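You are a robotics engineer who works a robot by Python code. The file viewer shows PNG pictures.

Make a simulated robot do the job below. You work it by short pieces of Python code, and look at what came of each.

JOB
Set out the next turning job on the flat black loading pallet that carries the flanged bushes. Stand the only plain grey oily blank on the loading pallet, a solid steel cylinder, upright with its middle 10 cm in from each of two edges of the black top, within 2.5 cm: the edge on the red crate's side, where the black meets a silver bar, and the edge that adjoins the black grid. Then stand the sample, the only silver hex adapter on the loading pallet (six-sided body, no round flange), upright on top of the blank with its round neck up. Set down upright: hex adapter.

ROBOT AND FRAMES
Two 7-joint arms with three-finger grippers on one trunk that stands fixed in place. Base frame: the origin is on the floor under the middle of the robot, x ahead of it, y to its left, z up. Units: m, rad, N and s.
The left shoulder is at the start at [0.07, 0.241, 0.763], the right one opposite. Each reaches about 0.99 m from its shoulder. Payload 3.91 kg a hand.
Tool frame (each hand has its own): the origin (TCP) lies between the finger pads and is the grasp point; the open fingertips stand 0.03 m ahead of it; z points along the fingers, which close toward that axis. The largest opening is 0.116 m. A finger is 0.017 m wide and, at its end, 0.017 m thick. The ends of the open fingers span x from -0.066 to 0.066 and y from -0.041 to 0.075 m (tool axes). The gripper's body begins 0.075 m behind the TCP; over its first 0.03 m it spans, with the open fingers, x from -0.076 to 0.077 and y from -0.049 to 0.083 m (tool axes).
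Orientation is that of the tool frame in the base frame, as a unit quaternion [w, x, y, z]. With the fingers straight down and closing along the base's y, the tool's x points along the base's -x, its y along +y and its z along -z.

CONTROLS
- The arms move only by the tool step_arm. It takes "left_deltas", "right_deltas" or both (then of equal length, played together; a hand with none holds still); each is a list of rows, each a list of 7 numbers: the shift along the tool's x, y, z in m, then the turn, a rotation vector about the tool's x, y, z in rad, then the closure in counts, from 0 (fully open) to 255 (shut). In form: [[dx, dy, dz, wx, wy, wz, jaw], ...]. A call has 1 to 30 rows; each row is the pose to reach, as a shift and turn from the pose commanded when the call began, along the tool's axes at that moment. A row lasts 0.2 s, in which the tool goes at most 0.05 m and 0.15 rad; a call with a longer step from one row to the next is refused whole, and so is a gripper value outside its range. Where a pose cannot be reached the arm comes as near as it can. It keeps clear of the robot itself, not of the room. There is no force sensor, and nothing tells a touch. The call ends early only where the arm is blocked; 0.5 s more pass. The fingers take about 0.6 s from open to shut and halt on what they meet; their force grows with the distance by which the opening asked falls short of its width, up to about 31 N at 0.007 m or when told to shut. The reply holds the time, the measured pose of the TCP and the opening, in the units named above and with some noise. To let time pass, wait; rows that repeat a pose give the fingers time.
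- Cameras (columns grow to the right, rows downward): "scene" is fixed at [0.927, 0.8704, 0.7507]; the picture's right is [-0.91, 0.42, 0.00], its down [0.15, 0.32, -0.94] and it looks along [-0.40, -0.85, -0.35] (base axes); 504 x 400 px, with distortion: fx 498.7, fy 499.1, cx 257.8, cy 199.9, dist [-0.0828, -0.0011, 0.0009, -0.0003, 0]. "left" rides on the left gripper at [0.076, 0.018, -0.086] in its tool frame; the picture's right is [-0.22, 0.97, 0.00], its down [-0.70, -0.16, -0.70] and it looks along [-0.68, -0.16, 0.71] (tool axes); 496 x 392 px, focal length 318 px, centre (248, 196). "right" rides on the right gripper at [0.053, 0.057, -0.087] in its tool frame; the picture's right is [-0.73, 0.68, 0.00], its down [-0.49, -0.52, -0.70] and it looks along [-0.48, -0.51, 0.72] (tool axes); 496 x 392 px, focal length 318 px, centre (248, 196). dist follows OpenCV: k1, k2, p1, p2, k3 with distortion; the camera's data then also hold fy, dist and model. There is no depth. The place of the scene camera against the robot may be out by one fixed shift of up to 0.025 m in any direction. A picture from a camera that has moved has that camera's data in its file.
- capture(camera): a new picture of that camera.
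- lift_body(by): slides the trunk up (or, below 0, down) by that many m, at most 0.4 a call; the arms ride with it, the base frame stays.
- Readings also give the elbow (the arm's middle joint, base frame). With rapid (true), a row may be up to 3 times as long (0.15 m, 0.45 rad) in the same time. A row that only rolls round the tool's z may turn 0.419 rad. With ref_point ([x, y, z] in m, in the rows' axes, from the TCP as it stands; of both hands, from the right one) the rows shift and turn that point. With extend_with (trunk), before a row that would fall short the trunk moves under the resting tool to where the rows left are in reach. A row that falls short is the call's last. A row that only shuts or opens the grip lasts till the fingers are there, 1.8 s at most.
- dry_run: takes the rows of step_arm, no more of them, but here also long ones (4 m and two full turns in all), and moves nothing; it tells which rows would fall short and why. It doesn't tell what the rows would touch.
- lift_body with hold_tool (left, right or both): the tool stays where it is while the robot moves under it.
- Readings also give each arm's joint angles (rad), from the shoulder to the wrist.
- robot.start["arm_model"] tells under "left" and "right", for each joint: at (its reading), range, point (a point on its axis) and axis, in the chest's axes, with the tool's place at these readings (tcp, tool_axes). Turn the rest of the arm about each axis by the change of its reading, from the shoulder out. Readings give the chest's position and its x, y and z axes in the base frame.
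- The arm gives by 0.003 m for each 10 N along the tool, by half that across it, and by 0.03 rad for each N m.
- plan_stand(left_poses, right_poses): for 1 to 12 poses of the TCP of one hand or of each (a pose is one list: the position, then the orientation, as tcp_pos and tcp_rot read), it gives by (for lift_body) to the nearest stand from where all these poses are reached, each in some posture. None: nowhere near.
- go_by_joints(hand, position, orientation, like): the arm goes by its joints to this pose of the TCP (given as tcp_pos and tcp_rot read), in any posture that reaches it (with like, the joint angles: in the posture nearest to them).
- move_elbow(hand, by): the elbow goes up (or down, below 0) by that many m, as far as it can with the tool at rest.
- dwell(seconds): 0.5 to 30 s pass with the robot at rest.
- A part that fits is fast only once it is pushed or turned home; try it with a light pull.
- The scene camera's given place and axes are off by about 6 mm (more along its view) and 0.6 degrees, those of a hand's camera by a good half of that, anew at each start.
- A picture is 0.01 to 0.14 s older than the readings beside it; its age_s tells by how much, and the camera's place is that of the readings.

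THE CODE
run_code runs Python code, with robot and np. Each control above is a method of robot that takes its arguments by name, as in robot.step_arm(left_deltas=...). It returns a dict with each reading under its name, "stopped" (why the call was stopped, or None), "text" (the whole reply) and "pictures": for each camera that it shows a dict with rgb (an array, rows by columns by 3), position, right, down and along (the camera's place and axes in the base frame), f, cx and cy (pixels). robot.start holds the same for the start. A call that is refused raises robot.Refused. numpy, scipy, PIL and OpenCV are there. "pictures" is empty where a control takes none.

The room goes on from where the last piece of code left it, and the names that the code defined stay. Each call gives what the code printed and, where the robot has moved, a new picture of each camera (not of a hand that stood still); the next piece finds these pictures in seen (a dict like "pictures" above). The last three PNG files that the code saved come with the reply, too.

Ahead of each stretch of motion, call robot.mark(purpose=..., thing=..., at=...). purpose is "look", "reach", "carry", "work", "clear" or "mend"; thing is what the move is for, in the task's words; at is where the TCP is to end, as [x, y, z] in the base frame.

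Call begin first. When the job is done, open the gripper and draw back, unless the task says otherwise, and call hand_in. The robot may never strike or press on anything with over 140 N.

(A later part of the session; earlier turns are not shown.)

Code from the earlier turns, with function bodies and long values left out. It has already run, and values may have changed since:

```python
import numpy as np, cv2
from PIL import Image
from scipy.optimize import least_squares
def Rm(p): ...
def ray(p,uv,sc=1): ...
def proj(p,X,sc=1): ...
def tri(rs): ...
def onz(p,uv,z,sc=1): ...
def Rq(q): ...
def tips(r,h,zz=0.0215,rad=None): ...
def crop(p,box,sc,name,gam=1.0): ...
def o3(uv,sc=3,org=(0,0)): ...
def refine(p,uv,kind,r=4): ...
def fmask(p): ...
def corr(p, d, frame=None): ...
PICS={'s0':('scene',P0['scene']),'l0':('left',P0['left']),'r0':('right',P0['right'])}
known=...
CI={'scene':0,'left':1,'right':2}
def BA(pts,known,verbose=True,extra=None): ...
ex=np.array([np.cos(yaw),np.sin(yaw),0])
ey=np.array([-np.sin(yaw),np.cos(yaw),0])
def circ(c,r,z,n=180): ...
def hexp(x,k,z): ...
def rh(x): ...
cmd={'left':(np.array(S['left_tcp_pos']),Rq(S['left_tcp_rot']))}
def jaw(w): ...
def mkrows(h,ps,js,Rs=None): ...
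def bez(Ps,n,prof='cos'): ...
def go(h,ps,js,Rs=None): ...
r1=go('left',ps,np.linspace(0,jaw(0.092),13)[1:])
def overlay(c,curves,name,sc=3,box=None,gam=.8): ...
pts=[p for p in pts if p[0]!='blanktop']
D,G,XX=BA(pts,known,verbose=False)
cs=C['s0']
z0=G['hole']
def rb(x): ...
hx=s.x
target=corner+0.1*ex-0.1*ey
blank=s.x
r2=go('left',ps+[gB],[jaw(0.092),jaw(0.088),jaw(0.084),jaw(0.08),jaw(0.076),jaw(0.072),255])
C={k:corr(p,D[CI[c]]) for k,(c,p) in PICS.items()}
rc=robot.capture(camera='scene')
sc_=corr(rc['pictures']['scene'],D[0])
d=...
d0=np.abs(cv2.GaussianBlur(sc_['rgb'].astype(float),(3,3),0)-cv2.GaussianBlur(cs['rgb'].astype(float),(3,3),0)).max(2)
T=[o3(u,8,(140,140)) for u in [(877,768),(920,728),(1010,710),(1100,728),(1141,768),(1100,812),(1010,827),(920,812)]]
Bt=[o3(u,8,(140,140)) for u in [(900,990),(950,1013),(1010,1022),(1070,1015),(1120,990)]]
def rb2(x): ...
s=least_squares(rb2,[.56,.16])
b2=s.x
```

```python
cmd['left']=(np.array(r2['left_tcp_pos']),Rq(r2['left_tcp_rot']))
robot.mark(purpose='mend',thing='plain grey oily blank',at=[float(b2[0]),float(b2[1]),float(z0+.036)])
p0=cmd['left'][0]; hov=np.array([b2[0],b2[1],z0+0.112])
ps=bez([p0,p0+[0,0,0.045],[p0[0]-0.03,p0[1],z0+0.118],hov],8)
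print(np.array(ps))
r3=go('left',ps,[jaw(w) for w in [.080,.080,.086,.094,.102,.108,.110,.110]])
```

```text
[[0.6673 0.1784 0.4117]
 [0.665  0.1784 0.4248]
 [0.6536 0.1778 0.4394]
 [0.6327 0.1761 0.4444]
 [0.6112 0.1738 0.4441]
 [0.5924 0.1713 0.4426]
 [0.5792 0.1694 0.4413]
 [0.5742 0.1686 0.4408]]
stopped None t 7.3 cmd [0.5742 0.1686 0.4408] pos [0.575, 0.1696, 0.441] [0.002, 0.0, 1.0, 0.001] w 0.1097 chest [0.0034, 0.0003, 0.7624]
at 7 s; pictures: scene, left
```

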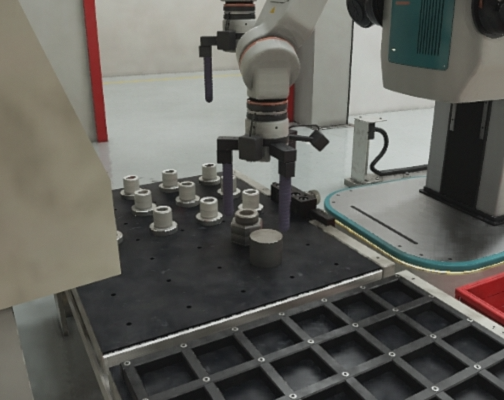

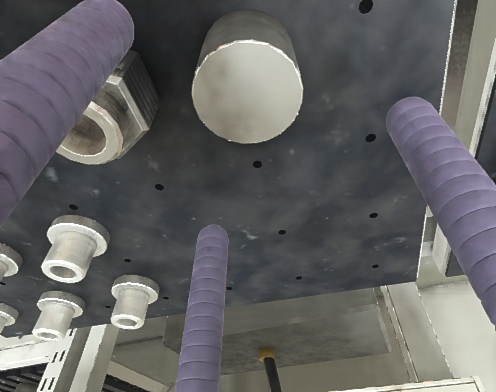

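```python
PICS['l3']=('left',seen['left']); PICS['s3']=('scene',seen['scene'])
C={k:corr(p,D[CI[c]]) for k,(c,p) in PICS.items()}
def hexwire(x):
    L=[]
    for k in range(6):
        for z in (0,x[4]): L.append(np.linspace(hexp(x,k,z),hexp(x,k+1,z),8))
        L.append(np.linspace(hexp(x,k,0),hexp(x,k,x[4]),8))
    return L+[circ(x,0.022,z0+x[5],40)]
overlay(C['l3'],[circ(b2,blank[2],z0+blank[3],60),circ(b2,blank[2],z0,60),np.array([XX[n] for n in XX if n.startswith('hole')])]+hexwire(hx),'a.png',sc=4,box=(30,0,400,260))
```

```text
at 7 s; pictures: a.png
```

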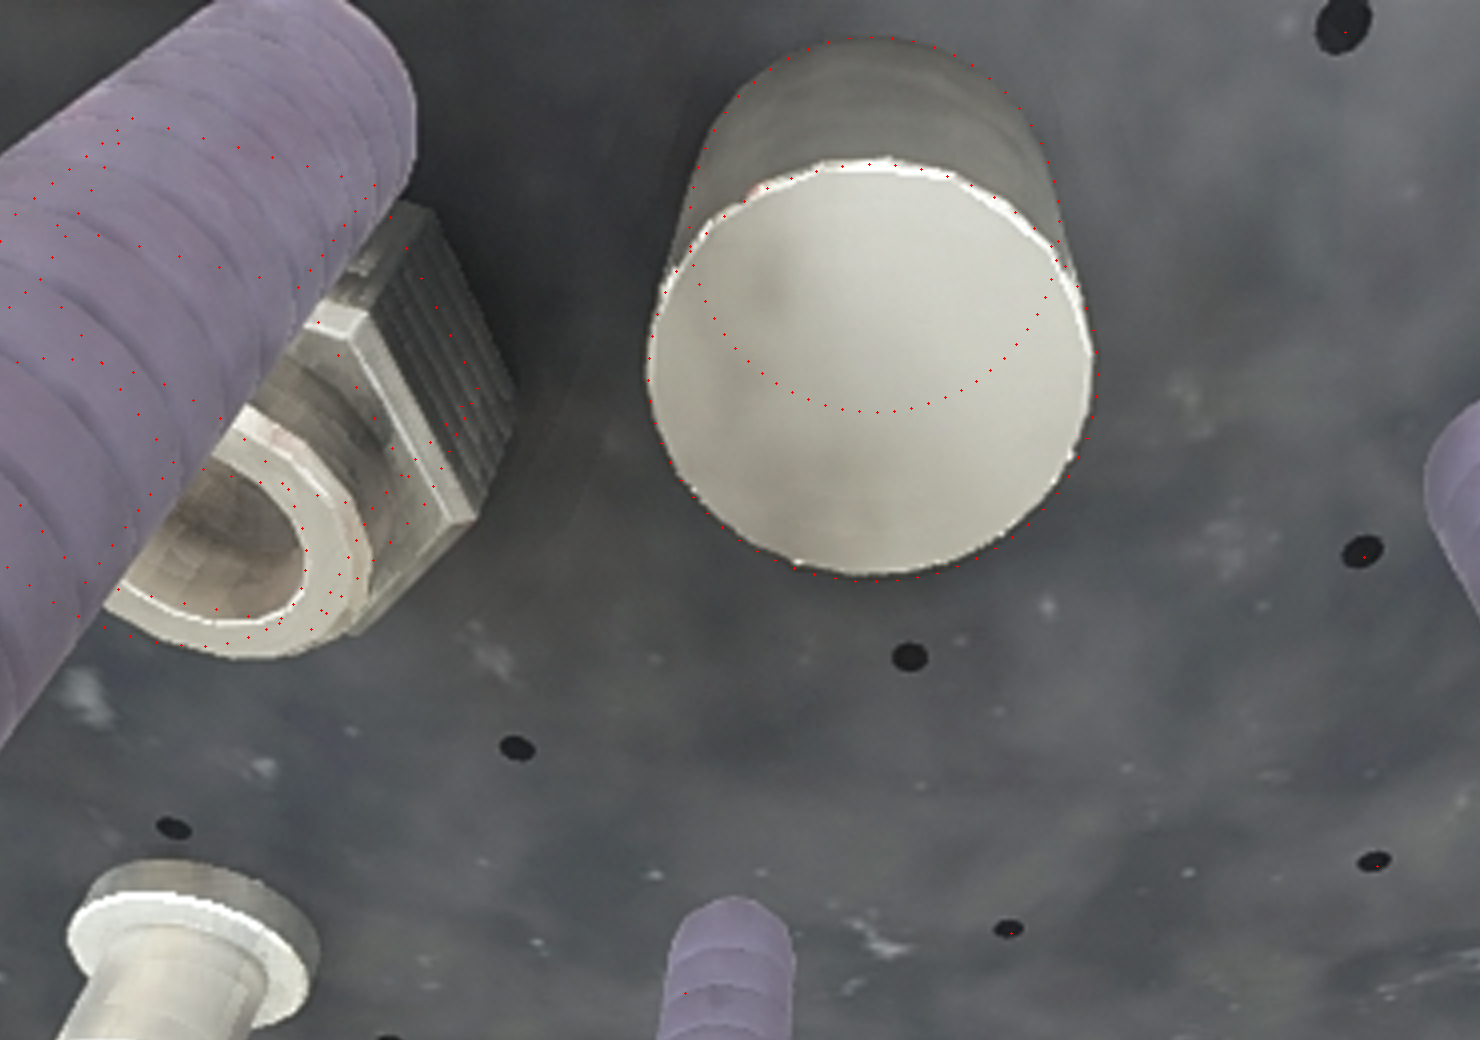

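```python
gB=np.array([b2[0]-0.0005,b2[1]-0.0005,z0+0.036])
ps=bez([cmd['left'][0],gB],8)
r4=go('left',ps+[gB],[jaw(0.110)]*8+[255])
```

```text
stopped None t 10.6 cmd [0.5737 0.1681 0.3648] pos [0.5736, 0.1687, 0.3645] [-0.001, 0.001, 1.0, 0.001] w 0.0539 chest [0.0034, 0.0003, 0.7624]
at 11 s; pictures: scene, left
```

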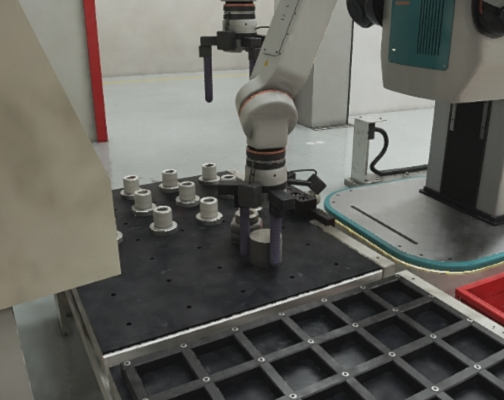

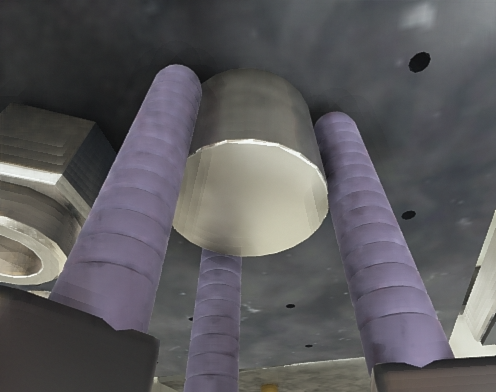

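```python
PICS['l4']=('left',seen['left']); PICS['s4']=('scene',seen['scene'])
pB=np.array([target[0],target[1],gB[2]])
robot.mark(purpose='carry',thing='plain grey oily blank',at=[float(v) for v in pB])
up=np.array([0,0,0.026])
ps=bez([gB,gB+up,gB+up,pB+up,pB+up,pB],12)
print(np.array(ps))
r5=go('left',ps,255)
```

```text
[[0.5737 0.1681 0.3667]
 [0.5736 0.1681 0.3717]
 [0.5722 0.1685 0.3792]
 [0.5657 0.17   0.3857]
 [0.5555 0.1723 0.3885]
 [0.5443 0.1749 0.3892]
 [0.5331 0.1775 0.3885]
 [0.5229 0.1799 0.3857]
 [0.5163 0.1814 0.3792]
 [0.5149 0.1817 0.3717]
 [0.5148 0.1817 0.3667]
 [0.5148 0.1817 0.3648]]
stopped None t 13.5 cmd [0.5148 0.1817 0.3648] pos [0.515, 0.1813, 0.3648] [-0.001, 0.0, 1.0, 0.001] w 0.0537 chest [0.0036, 0.0005, 0.7625]
at 13 s; pictures: scene, left
```

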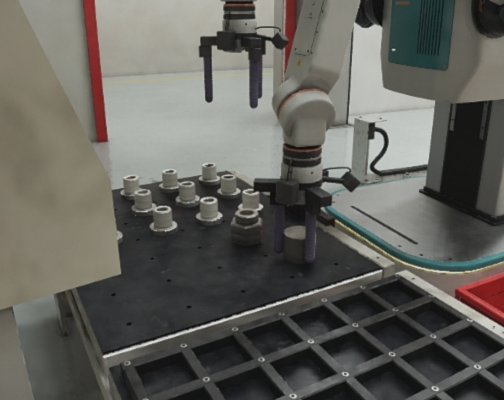

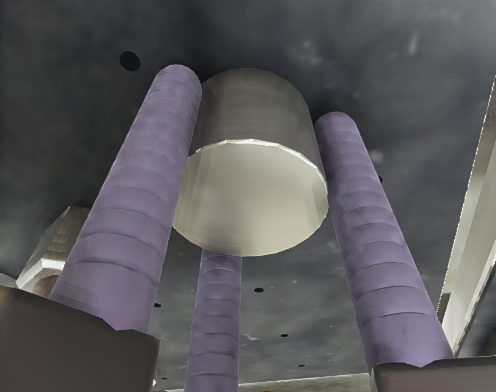

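```python
PICS['l5']=('left',seen['left']); PICS['s5']=('scene',seen['scene'])
# add more hole sightings to the camera fit
C={k:corr(p,D[CI[c]]) for k,(c,p) in PICS.items()}
for k in ['l2','l3','l4','l5']:
    g=cv2.cvtColor(PICS[k][1]['rgb'],cv2.COLOR_RGB2GRAY); fm=cv2.dilate(fmask(PICS[k][1]),np.ones((19,19),np.uint8))
    for p in pts:
        if p[1]=='hole':
            u=proj(C[k],XX[p[0]])[0]
            if 14<u[0]<482 and 14<u[1]<378 and not fm[int(u[1]),int(u[0])]:
                dist=np.linalg.norm(XX[p[0]]-C[k]['position']); rr=int(0.004*318/dist)+4
                v=refine(PICS[k][1],u,'dark',rr)
                if g[int(round(v[1])),int(round(v[0]))]<35 and np.linalg.norm(v-u)<6:
                    p[2][k]=v; print(k,p[0],v-u)
D,G,XX=BA(pts,known,verbose=False); print(D,G); z0=G['hole']
C={k:corr(p,D[CI[c]]) for k,(c,p) in PICS.items()}; cs=C['s0']
ob3={(2,0):(432,208),(2,1):(365,312),(1,0):(515,400),(1,1):(476,515),(0,1):(355,635)}
neck3=[o3(u,4,(30,0)) for u in [(250,403),(310,445),(355,505),(373,570),(355,622),(310,650),(250,659),(180,645),(110,612)]]
def rh2(x):
    r=list(rh(x)*.7)
    for (k,t),u in ob3.items(): r+=list((proj(C['l3'],hexp(x,k,x[4]*t))[0]-o3(u,4,(30,0)))*.5)
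    for u in neck3: r.append((np.linalg.norm(onz(C['l3'],u,z0+x[5])[:2]-x[:2])-x[6])*500)
    return np.array(r)
s=least_squares(rh2,np.r_[hx[:6],.022]); hx=s.x; print(hx,np.degrees(hx[3]),np.round(s.fun,1))
overlay(C['l3'],hexwire(hx),'a.png',sc=6,box=(30,20,200,190))
overlay(C['l4'],hexwire(hx),'b.png',sc=5,box=(0,80,170,310))
overlay(C['s5'],hexwire(hx)+[circ(pB,blank[2],z0+blank[3],40),circ(pB,blank[2],z0,40)],'c.png',sc=9,box=(210,190,340,290),gam=.7)
```

```text
l2 hole1 [-0.4723  1.4068]
l2 hole4 [-0.9511  0.7605]
l2 hole5 [-0.7636  0.5451]
l2 hole6 [-0.5945  0.5059]
l3 hole1 [-0.3187 -1.4908]
l3 hole2 [-0.6377 -1.136 ]
l3 hole3 [-0.8576 -0.9632]
l3 hole4 [-0.6408 -1.142 ]
l3 hole5 [-0.5718 -1.0054]
l4 hole0 [ 3.4564 -1.6095]
l4 hole4 [ 0.3352 -0.4694]
l4 hole5 [ 0.1562 -0.631 ]
l5 hole4 [-1.5322 -0.3854]
l5 hole5 [-1.4744 -0.4626]
[[ 0.005   0.0072  0.0169 -0.0052  0.0038 -0.0003]
 [ 0.0004 -0.0023  0.0026 -0.0117 -0.0064 -0.0003]
 [ 0.0001  0.0005  0.0001  0.0006 -0.0005  0.0078]] {'bolt': np.float64(0.34724447678814147), 'bush': np.float64(0.37482196193185946), 'hole': np.float64(0.32859674859720217)}
[0.5696 0.0858 0.0264 0.1314 0.0417 0.0594 0.0199] 7.527146320079213 [-5.6 -0.8 -5.9 -3.1  4.1 -2.1 -8.1  3.9  4.1 -4.3 -8.9  1.3  1.5 -0.5 -0.3 -1.5 -2.1  1.5  1.2 -5.8 -1.1 -2.5  4.  -2.9  0.9  0.4 -0.4 -0.8 -0.8
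 -0.7 -0.2  0.4  1.1]
at 13 s; pictures: a.png, b.png, c.png
```

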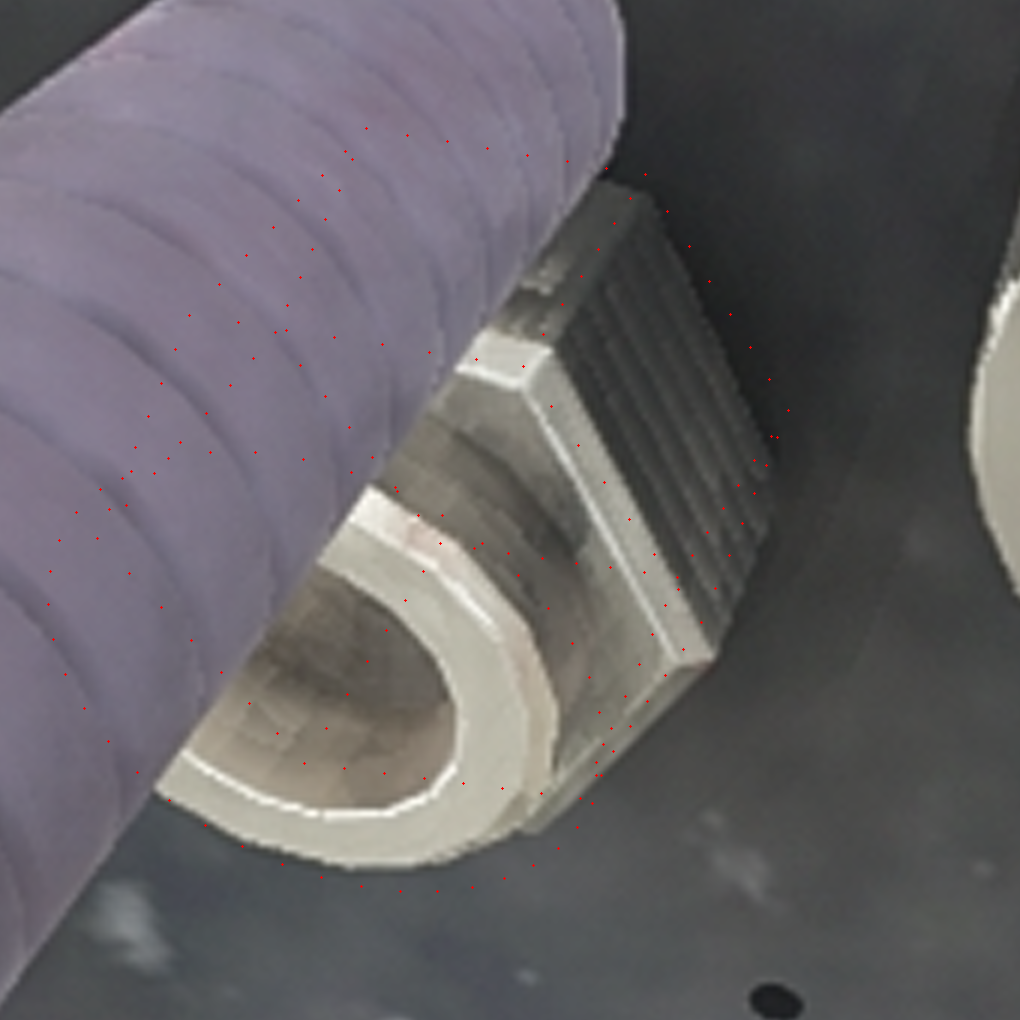

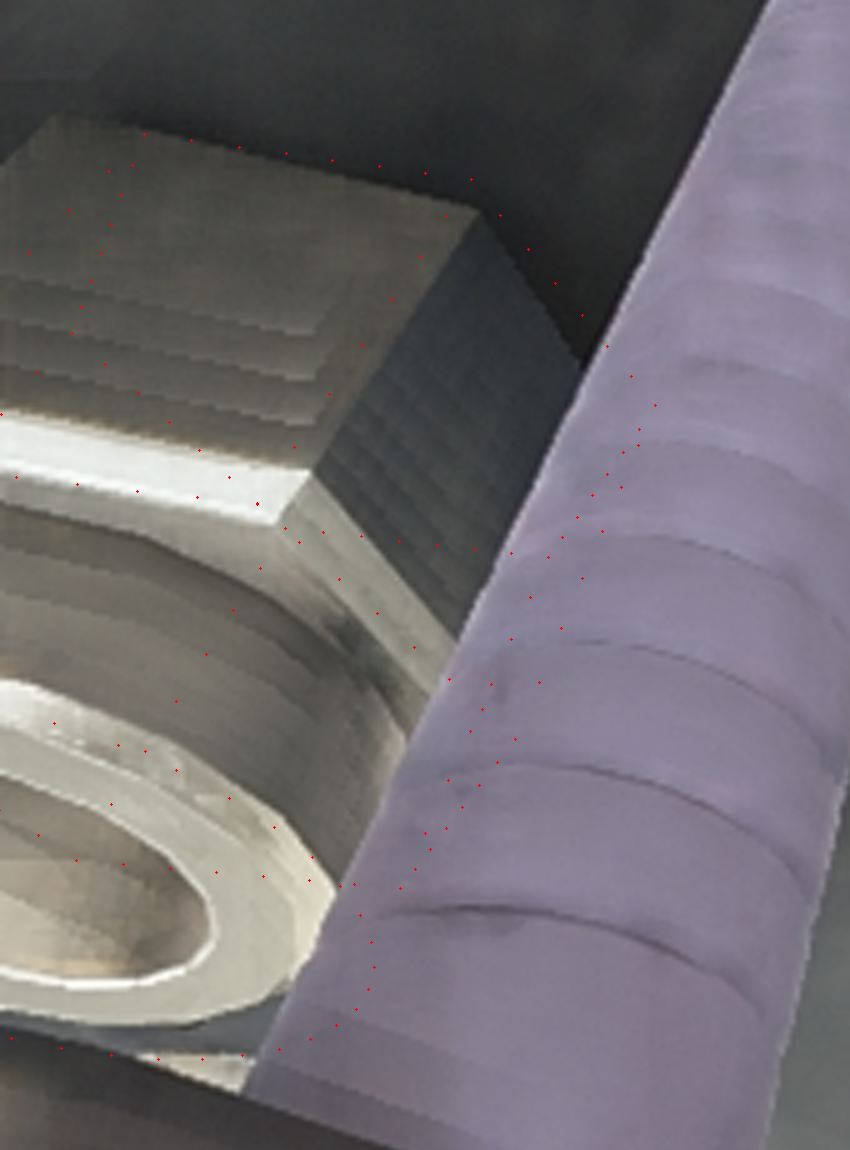

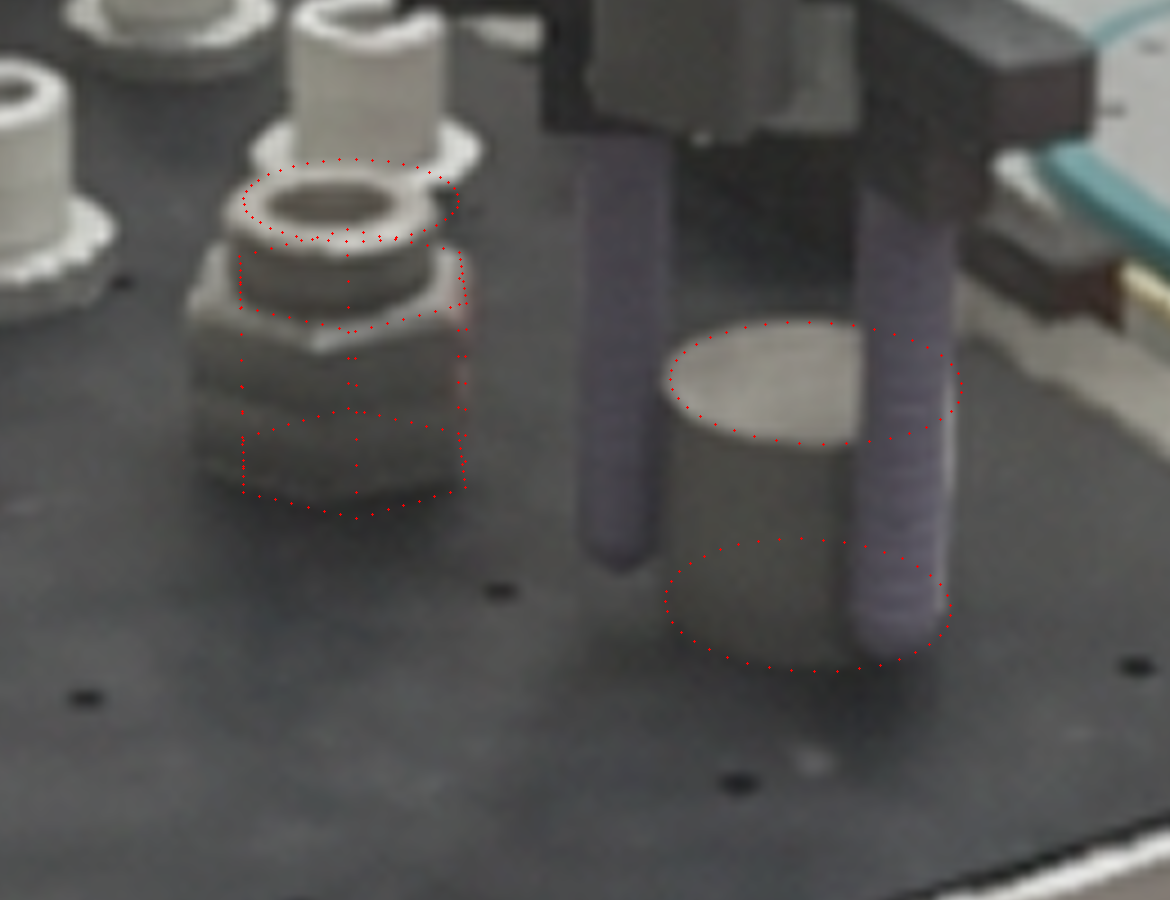

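```python
ob4={(1,0):(482,210),(1,1):(312,470),(2,0):(55,115)}
def rh2(x):
    r=list(rh(x)*.7)
    for (k,t),u in ob3.items(): r+=list((proj(C['l3'],hexp(x,k-1,x[4]*t))[0]-o3(u,4,(30,0)))*.5)
    for (k,t),u in ob4.items(): r+=list((proj(C['l4'],hexp(x,k,x[4]*t))[0]-o3(u,5,(0,80)))*.3)
    for u in neck3: r.append((np.linalg.norm(onz(C['l3'],u,z0+x[5])[:2]-x[:2])-x[6])*500)
    return np.array(r)
s=least_squares(rh2,[.568,.077,.033,1.07,.035,.054,.022]); hx=s.x; print(hx,np.degrees(hx[3]),np.round(s.fun,1))
overlay(C['l3'],hexwire(hx),'a.png',sc=6,box=(30,20,200,190))
overlay(C['s5'],hexwire(hx),'c.png',sc=9,box=(210,190,340,290),gam=.7)
print(np.linalg.norm(hx[:2]-pB[:2]))
```

```text
[0.5708 0.0785 0.0318 1.0413 0.0359 0.0526 0.0223] 59.66412320025521 [ 0.1  1.1 -0.2  0.7  0.3  1.  -0.3  1.5  0.2  0.6 -1.   1.1 -0.   1.  -0.1 -0.1 -0.2  0.5  0.5 -0.2 -0.6  0.6 -0.   0.1 -0.4 -0.9 -0.7 -0.2  0.8
 -1.1  0.2  0.2 -0.   0.   0.1 -0.1 -0.1 -0.2 -0.1]
0.11741870516060769
at 13 s; pictures: a.png, c.png
```

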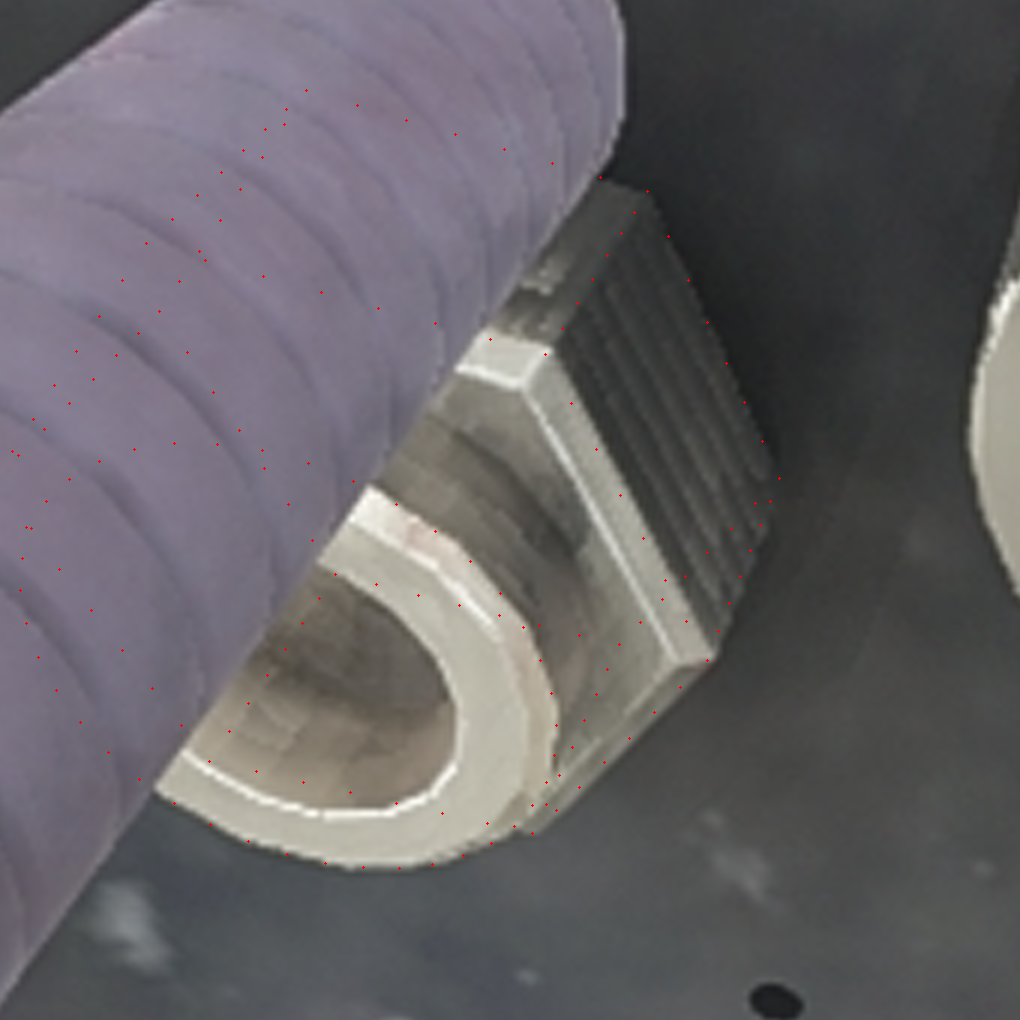

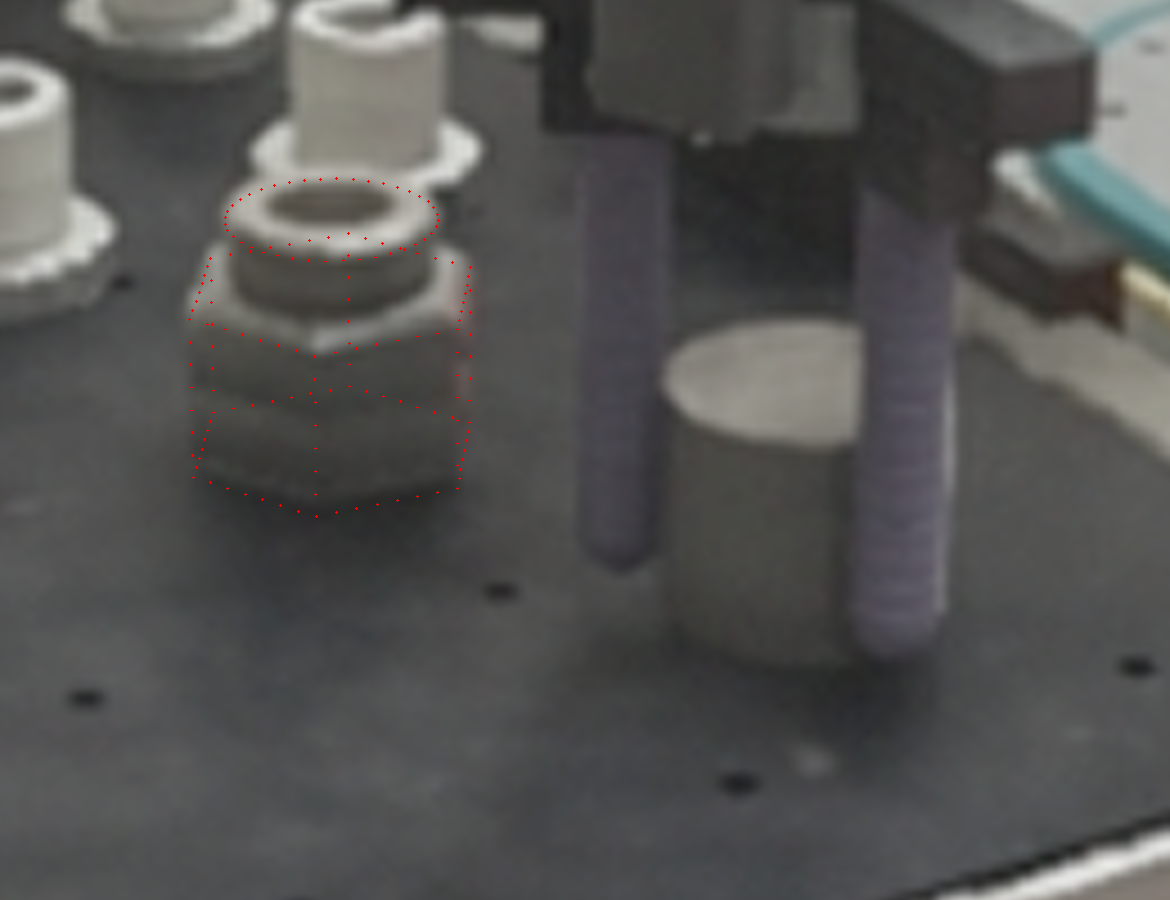

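```python
top=np.array([pB[0]+0.003,pB[1]-0.006,z0+0.108])
robot.mark(purpose='clear',thing='plain grey oily blank',at=[float(v) for v in top])
ps=bez([pB,pB+[0,0,0.06],top],6)
r6=go('left',[pB]+ps,[jaw(0.085)]+[jaw(w) for w in [.092,.098,.104,.106,.106,.106]])
```

```text
stopped None t 15.7 cmd [0.5178 0.1757 0.4366] pos [0.5177, 0.1748, 0.436] [0.0, 0.001, 1.0, 0.004] w 0.1058 chest [0.0032, 0.0002, 0.7624]
at 16 s; pictures: scene, left
```

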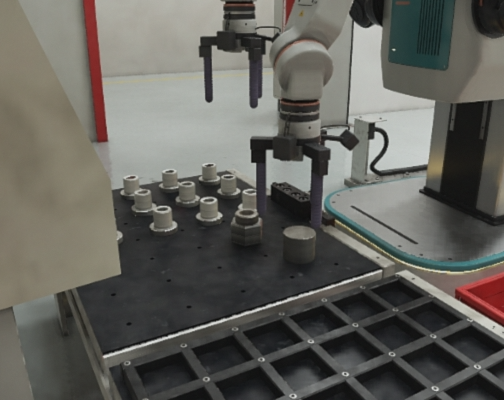

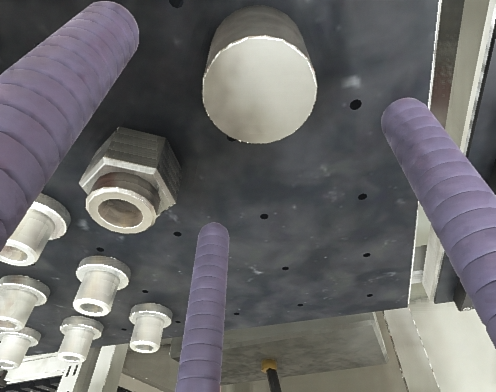

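```python
PICS['l6']=('left',seen['left']); PICS['s6']=('scene',seen['scene'])
C={k:corr(p,D[CI[c]]) for k,(c,p) in PICS.items()}
overlay(C['l6'],hexwire(hx)+[circ(pB,blank[2],z0+blank[3],60),circ(pB,blank[2],z0,60)],'a.png',sc=4,box=(60,0,460,260))
overlay(C['s6'],hexwire(hx)+[circ(pB,blank[2],z0+blank[3],40),circ(pB,blank[2],z0,40)],'c.png',sc=7,box=(210,190,400,300),gam=.7)
corner=onz(cs,o3((912,698),9,(280,190)),z0)
print('to bar edge',(pB-corner)@ex,'to grid edge',-(pB-corner)@ey)
print('grid edge from hand camera',[(onz(C['l6'],uv,z0)-pB)@ey for uv in [(440,5),(429,100),(415,235),(408,300)]])
```

```text
to bar edge 0.09943743441780904 to grid edge 0.10112095732802945
grid edge from hand camera [np.float64(0.10082300589554118), np.float64(0.09991465351026206), np.float64(0.09907619385640629), np.float64(0.09798385825155301)]
at 16 s; pictures: a.png, c.png
```

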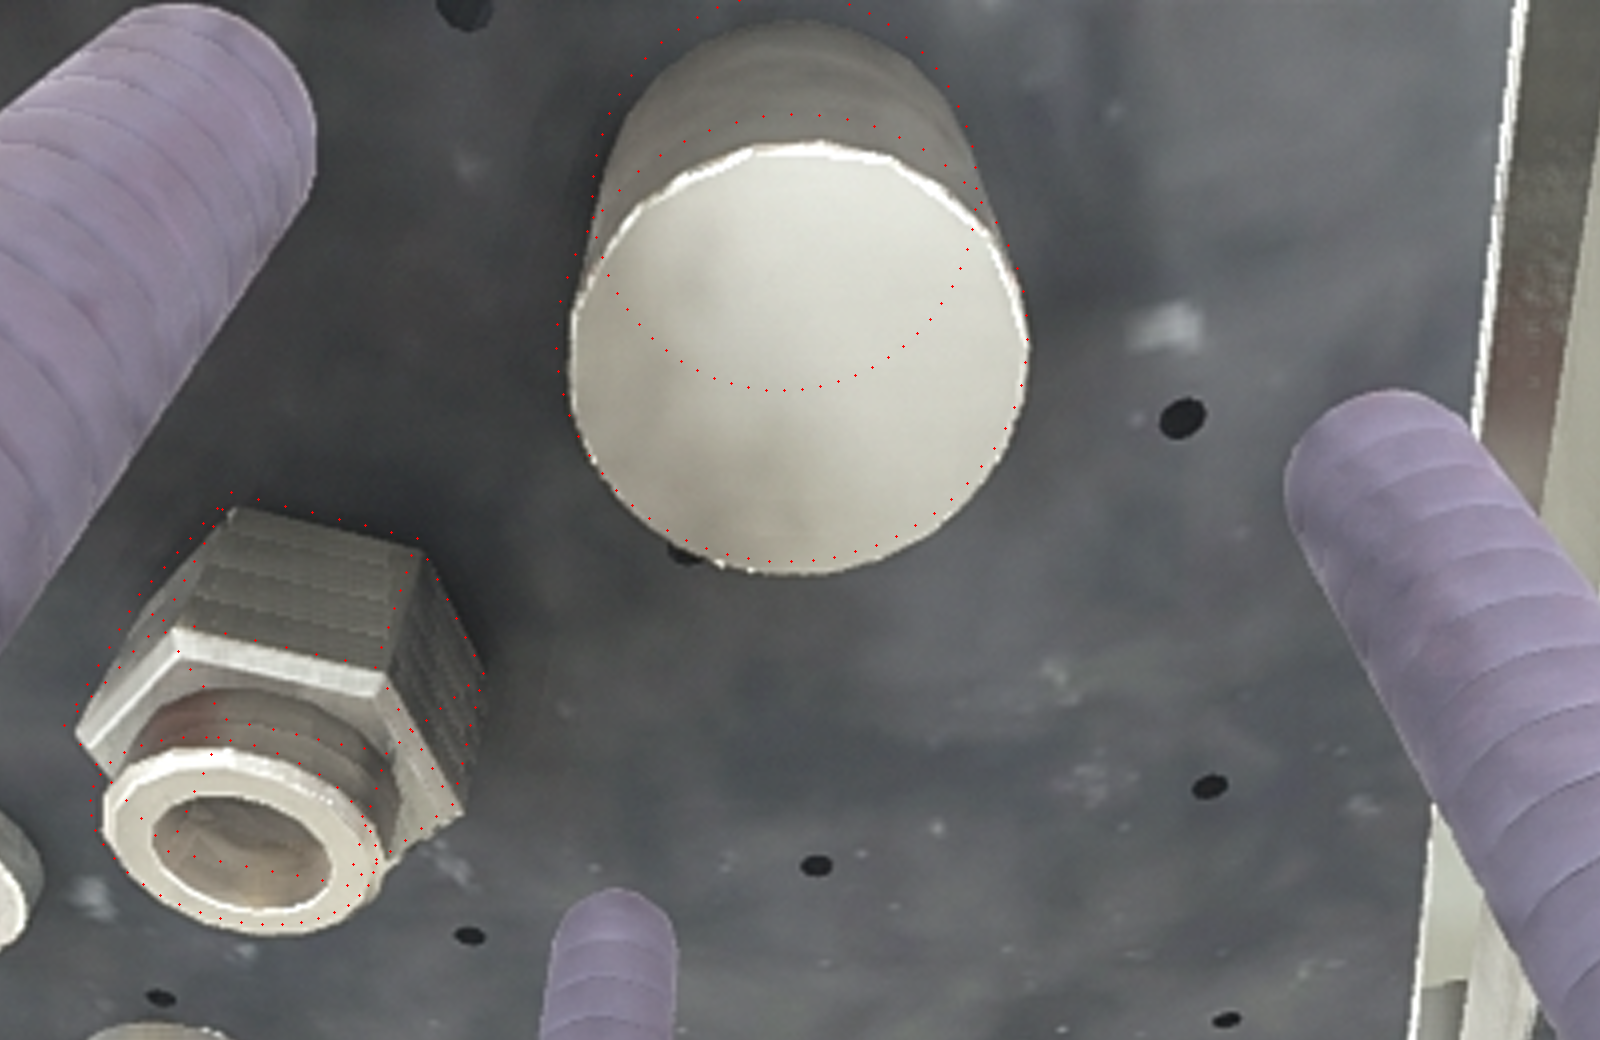

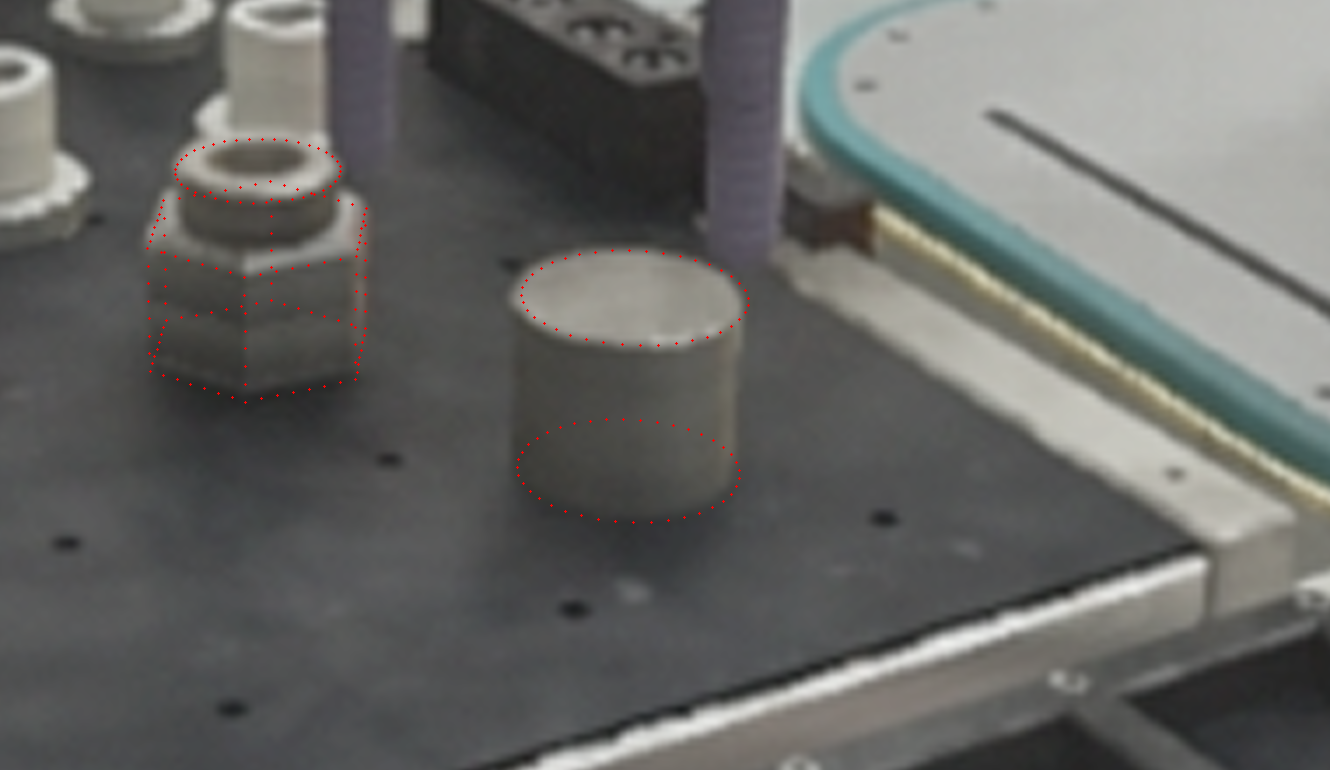

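```python
gH=np.array([hx[0]+0.001,hx[1],gB[2]])
hh=np.array([gH[0],gH[1],z0+0.118])
ps=bez([top,hh+(top-hh)*[.3,.3,0],hh,hh,hh-[0,0,.03],gH],13)
def clear(ps,w,cyls):
    Q=np.vstack([np.linspace(a,b,6) for a,b in zip(ps[:-1],ps[1:])]); out=[]
    for c,r,h in cyls:
        m=9
        for a in np.radians([90,210,330]):
            F=Q+[(w/2+.0085)*np.cos(a),(w/2+.0085)*np.sin(a),-0.0215]
            dr=np.linalg.norm(F[:,:2]-c[:2],axis=1)-r; dz=F[:,2]-(z0+h)
            m=min(m,(np.hypot(np.clip(dr,0,None),np.clip(dz,0,None))-.0085).min())
        out.append(m)
    return np.array(out)
cl=clear([top]+ps,0.106,[(hx,.032,.055),(pB,.028,.048),(np.array([.603,-.036]),.03,.046),(np.array([.506,-.048]),.03,.046)]); print(cl); print(np.array(ps))
assert cl.min()>0.015
robot.mark(purpose='reach',thing='silver hex adapter',at=[float(v) for v in gH])
r7=go('left',ps+[gH],[jaw(.106)]*13+[255])
```

```text
[0.0201 0.034  0.0481 0.0581]
[[0.5193 0.1731 0.437 ]
 [0.5233 0.1658 0.438 ]
 [0.5296 0.1546 0.4395]
 [0.5374 0.1404 0.4413]
 [0.5465 0.1241 0.443 ]
 [0.5563 0.1064 0.4439]
 [0.5662 0.0886 0.4408]
 [0.5711 0.0799 0.4242]
 [0.5717 0.0787 0.4055]
 [0.5718 0.0785 0.3892]
 [0.5718 0.0785 0.3763]
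 [0.5718 0.0785 0.3679]
 [0.5718 0.0785 0.3648]]
stopped None t 19.9 cmd [0.5718 0.0785 0.3648] pos [0.5729, 0.0787, 0.3633] [0.0, 0.0, 1.0, 0.003] w 0.0551 chest [0.0034, 0.0001, 0.7625]
at 20 s; pictures: scene, left
```

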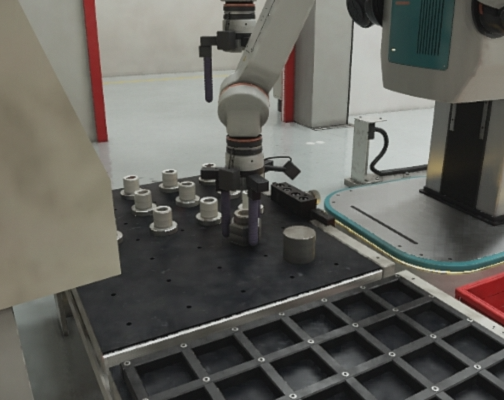

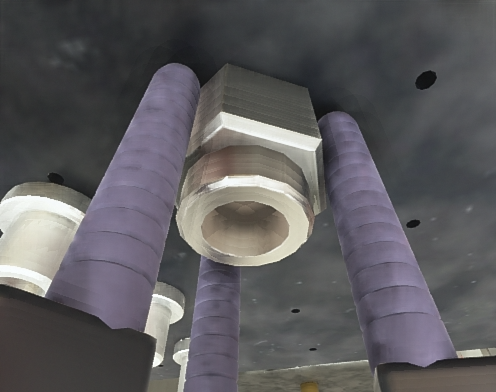

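```python
PICS['l7']=('left',seen['left']); PICS['s7']=('scene',seen['scene'])
C={k:corr(p,D[CI[c]]) for k,(c,p) in PICS.items()}
T6=[o3(u,4,(60,0)) for u in [(815,141),(890,156),(985,228),(1029,345),(1003,455),(920,540),(800,576),(720,568),(610,490),(570,370),(590,272),(640,205),(750,150)]]
B6=[o3(u,4,(60,0)) for u in [(640,100),(700,42),(790,18),(870,35),(930,80)]]
Ts=[o3(u,7,(210,190)) for u in [(510,298),(545,262),(628,248),(710,264),(746,298),(710,335),(628,347),(545,333)]]
Bs=[o3(u,7,(210,190)) for u in [(540,500),(630,521),(710,503)]]
def rb3(x):
    r=[]
    for c,U,z,w in [(C['l6'],T6,z0+x[3],1.5),(C['l6'],B6,z0,1.5),(C['s6'],Ts,z0+x[3],.6),(C['s6'],Bs,z0,.4)]:
        for u in U: r.append(w*(np.linalg.norm(onz(c,u,z)[:2]-x[:2])-x[2]))
    return np.array(r)*1000
s=least_squares(rb3,[.515,.182,.028,.048]); b3=s.x; print(b3,np.round(s.fun,1))
assert np.linalg.norm(b3[:2]-pB[:2])<0.005 and abs(b3[3]-0.048)<0.003
hB=(b3[3]+blank[3])/2
pH=np.array([(b3[0]+0.515)/2,(b3[1]+0.1813)/2,0.3633+hB]); print(pH)
robot.mark(purpose='carry',thing='silver hex adapter',at=[float(v) for v in pH])
zt=pH[2]+0.032
a=np.array([gH[0],gH[1],zt]); b=np.array([pH[0],pH[1],zt])
ps=bez([gH,a-[0,0,.01],a,a,b,b,b,pH+[0,0,.004]],15)+[pH+[0,0,.0015],pH]
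Q=np.array(ps); print(np.c_[Q,np.linalg.norm(Q[:,:2]-pH[:2],axis=1),Q[:,2]-pH[2]])
r8=go('left',ps,255)
```

```text
[0.5174 0.182  0.0278 0.0484] [ 0.3  0.3 -0.1 -0.1 -0.2 -0.3 -0.2  0.5 -0.1 -0.6 -0.1  0.1 -0.2 -0.6 -0.1 -0.2 -0.3 -0.3  0.5  0.1  1.1  1.3  1.1  0.6  0.6  1.2 -0.8 -0.7 -0.3]
[0.5162 0.1817 0.4114]
[[ 0.5718  0.0785  0.3673  0.1172 -0.0441]
 [ 0.5718  0.0785  0.3745  0.1172 -0.037 ]
 [ 0.5718  0.0785  0.3854  0.1171 -0.026 ]
 [ 0.5717  0.0787  0.3996  0.1169 -0.0119]
 [ 0.571   0.0801  0.4161  0.1154  0.0047]
 [ 0.5668  0.0878  0.4318  0.1067  0.0204]
 [ 0.5583  0.1035  0.4389  0.0888  0.0275]
 [ 0.549   0.1208  0.4414  0.0692  0.03  ]
 [ 0.5398  0.1379  0.4423  0.0497  0.0309]
 [ 0.5311  0.1541  0.4423  0.0314  0.0309]
 [ 0.5232  0.1686  0.4411  0.0148  0.0296]
 [ 0.5172  0.1798  0.4357  0.0021  0.0243]
 [ 0.5162  0.1816  0.4251  0.      0.0136]
 [ 0.5162  0.1817  0.418   0.      0.0065]
 [ 0.5162  0.1817  0.4154  0.      0.004 ]
 [ 0.5162  0.1817  0.4129  0.      0.0015]
 [ 0.5162  0.1817  0.4114  0.      0.    ]]
stopped None t 23.6 cmd [0.5162 0.1817 0.4114] pos [0.5165, 0.1817, 0.4123] [0.0, 0.001, 1.0, 0.002] w 0.0551 chest [0.0035, 0.0004, 0.7626]
at 24 s; pictures: scene, left
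```

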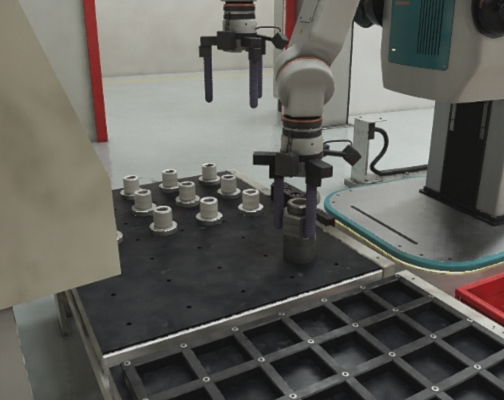

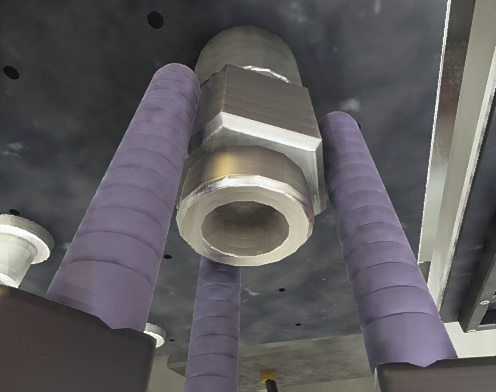

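```python
crop(seen['scene'],(265,180,335,275),12,'a.png',0.6)
crop(seen['left'],(170,10,350,190),6,'b.png',0.8)
c8=corr(seen['left'],D[1])
overlay(c8,[circ(b3,b3[2],z0+hB,90),circ(b3,b3[2],z0,90)],'c.png',sc=6,box=(170,10,350,190))
```

```text
at 24 s; pictures: a.png, b.png, c.png
```

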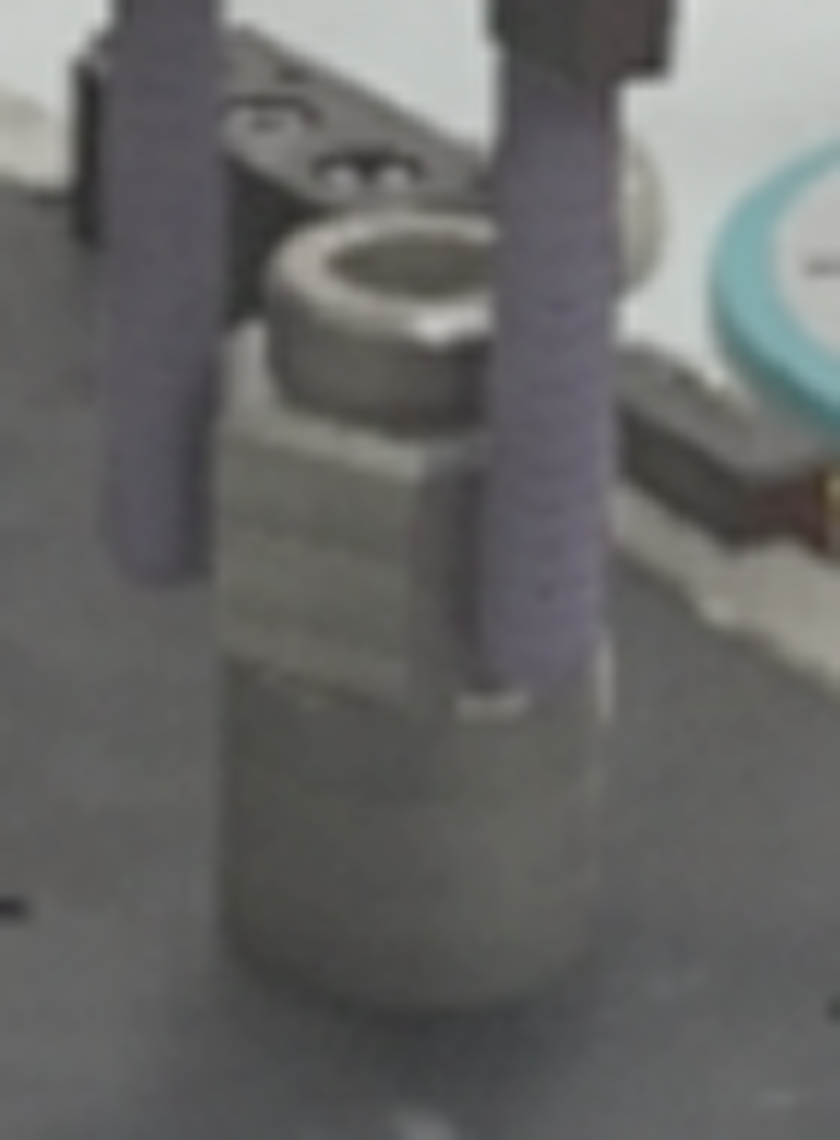

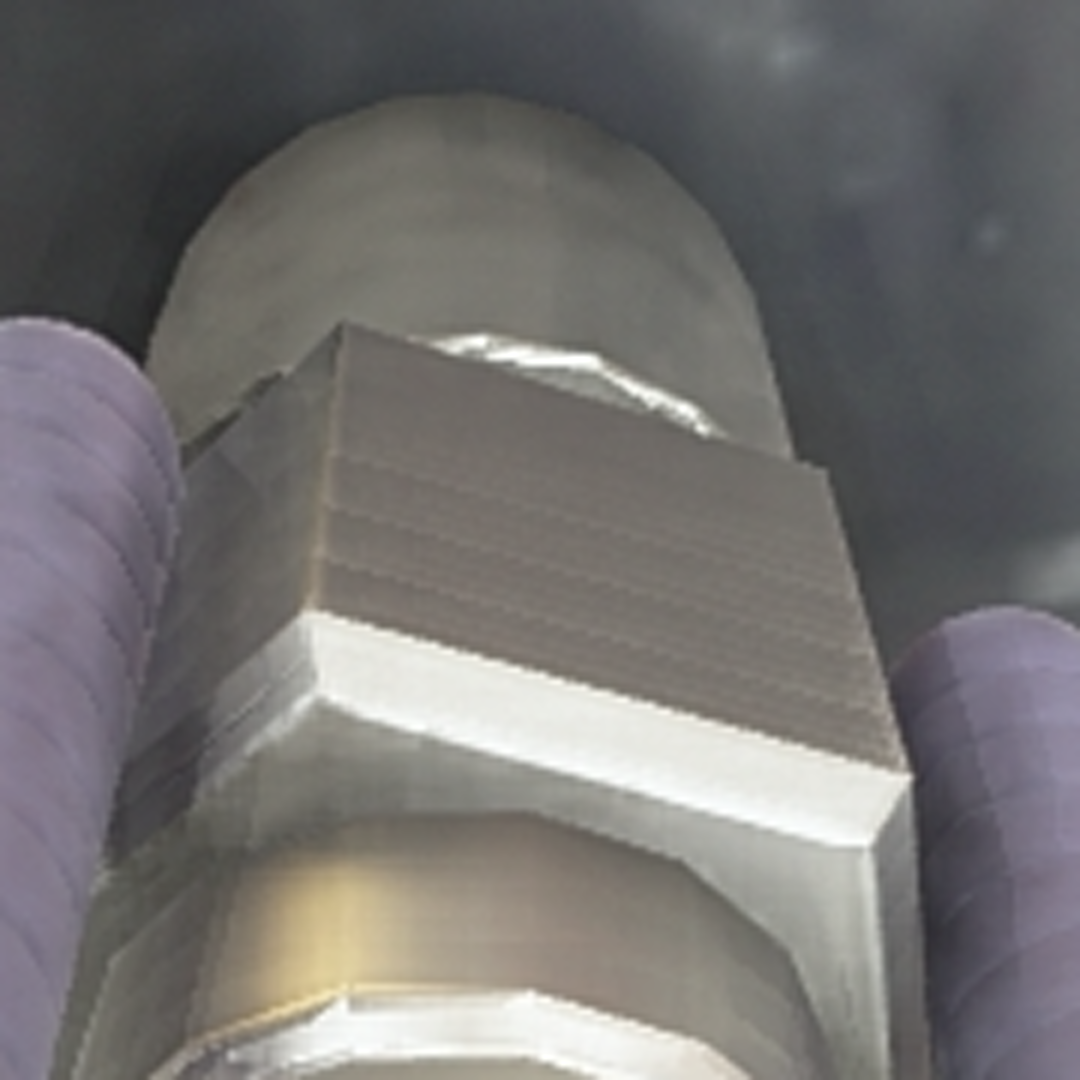

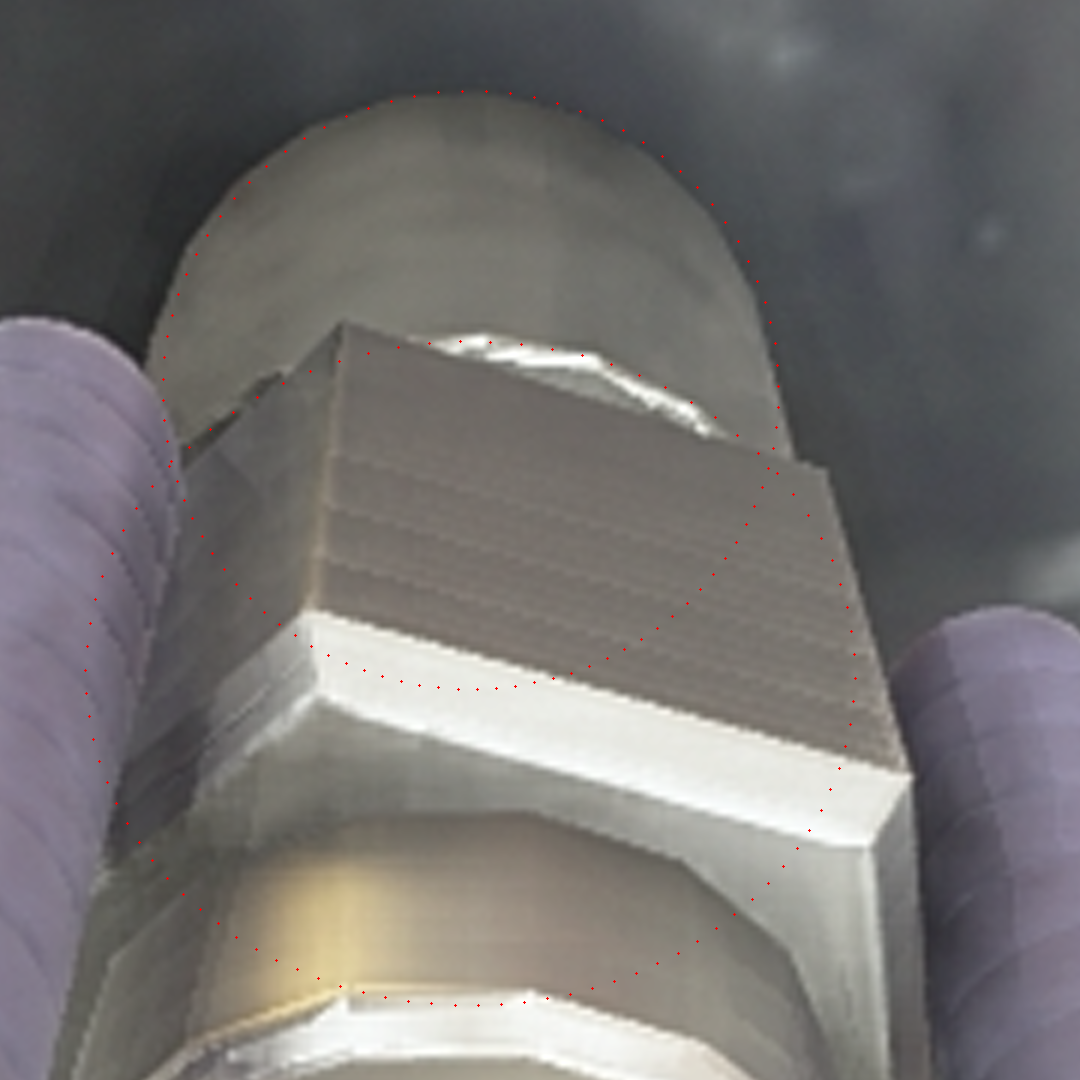

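```python
end=pH+np.array([-0.005,0.035,0.15])
robot.mark(purpose='clear',thing='silver hex adapter',at=[float(v) for v in end])
ps=bez([pH,pH+[0,0,.09],pH+[0,0,.125],end],9)
r9=go('left',[pH]+ps,[jaw(.09)]+[jaw(w) for w in [.098,.106,.112]]+[0]*6)
crop(seen['scene'],(100,140,420,370),4,'a.png',0.7)
```

```text
stopped None t 26.5 cmd [0.5112 0.2167 0.5614] pos [0.513, 0.2159, 0.5608] [0.0, 0.002, 1.0, 0.002] w 0.1163 chest [0.0031, 0.0005, 0.7625]
at 27 s; pictures: scene, left, a.png
```

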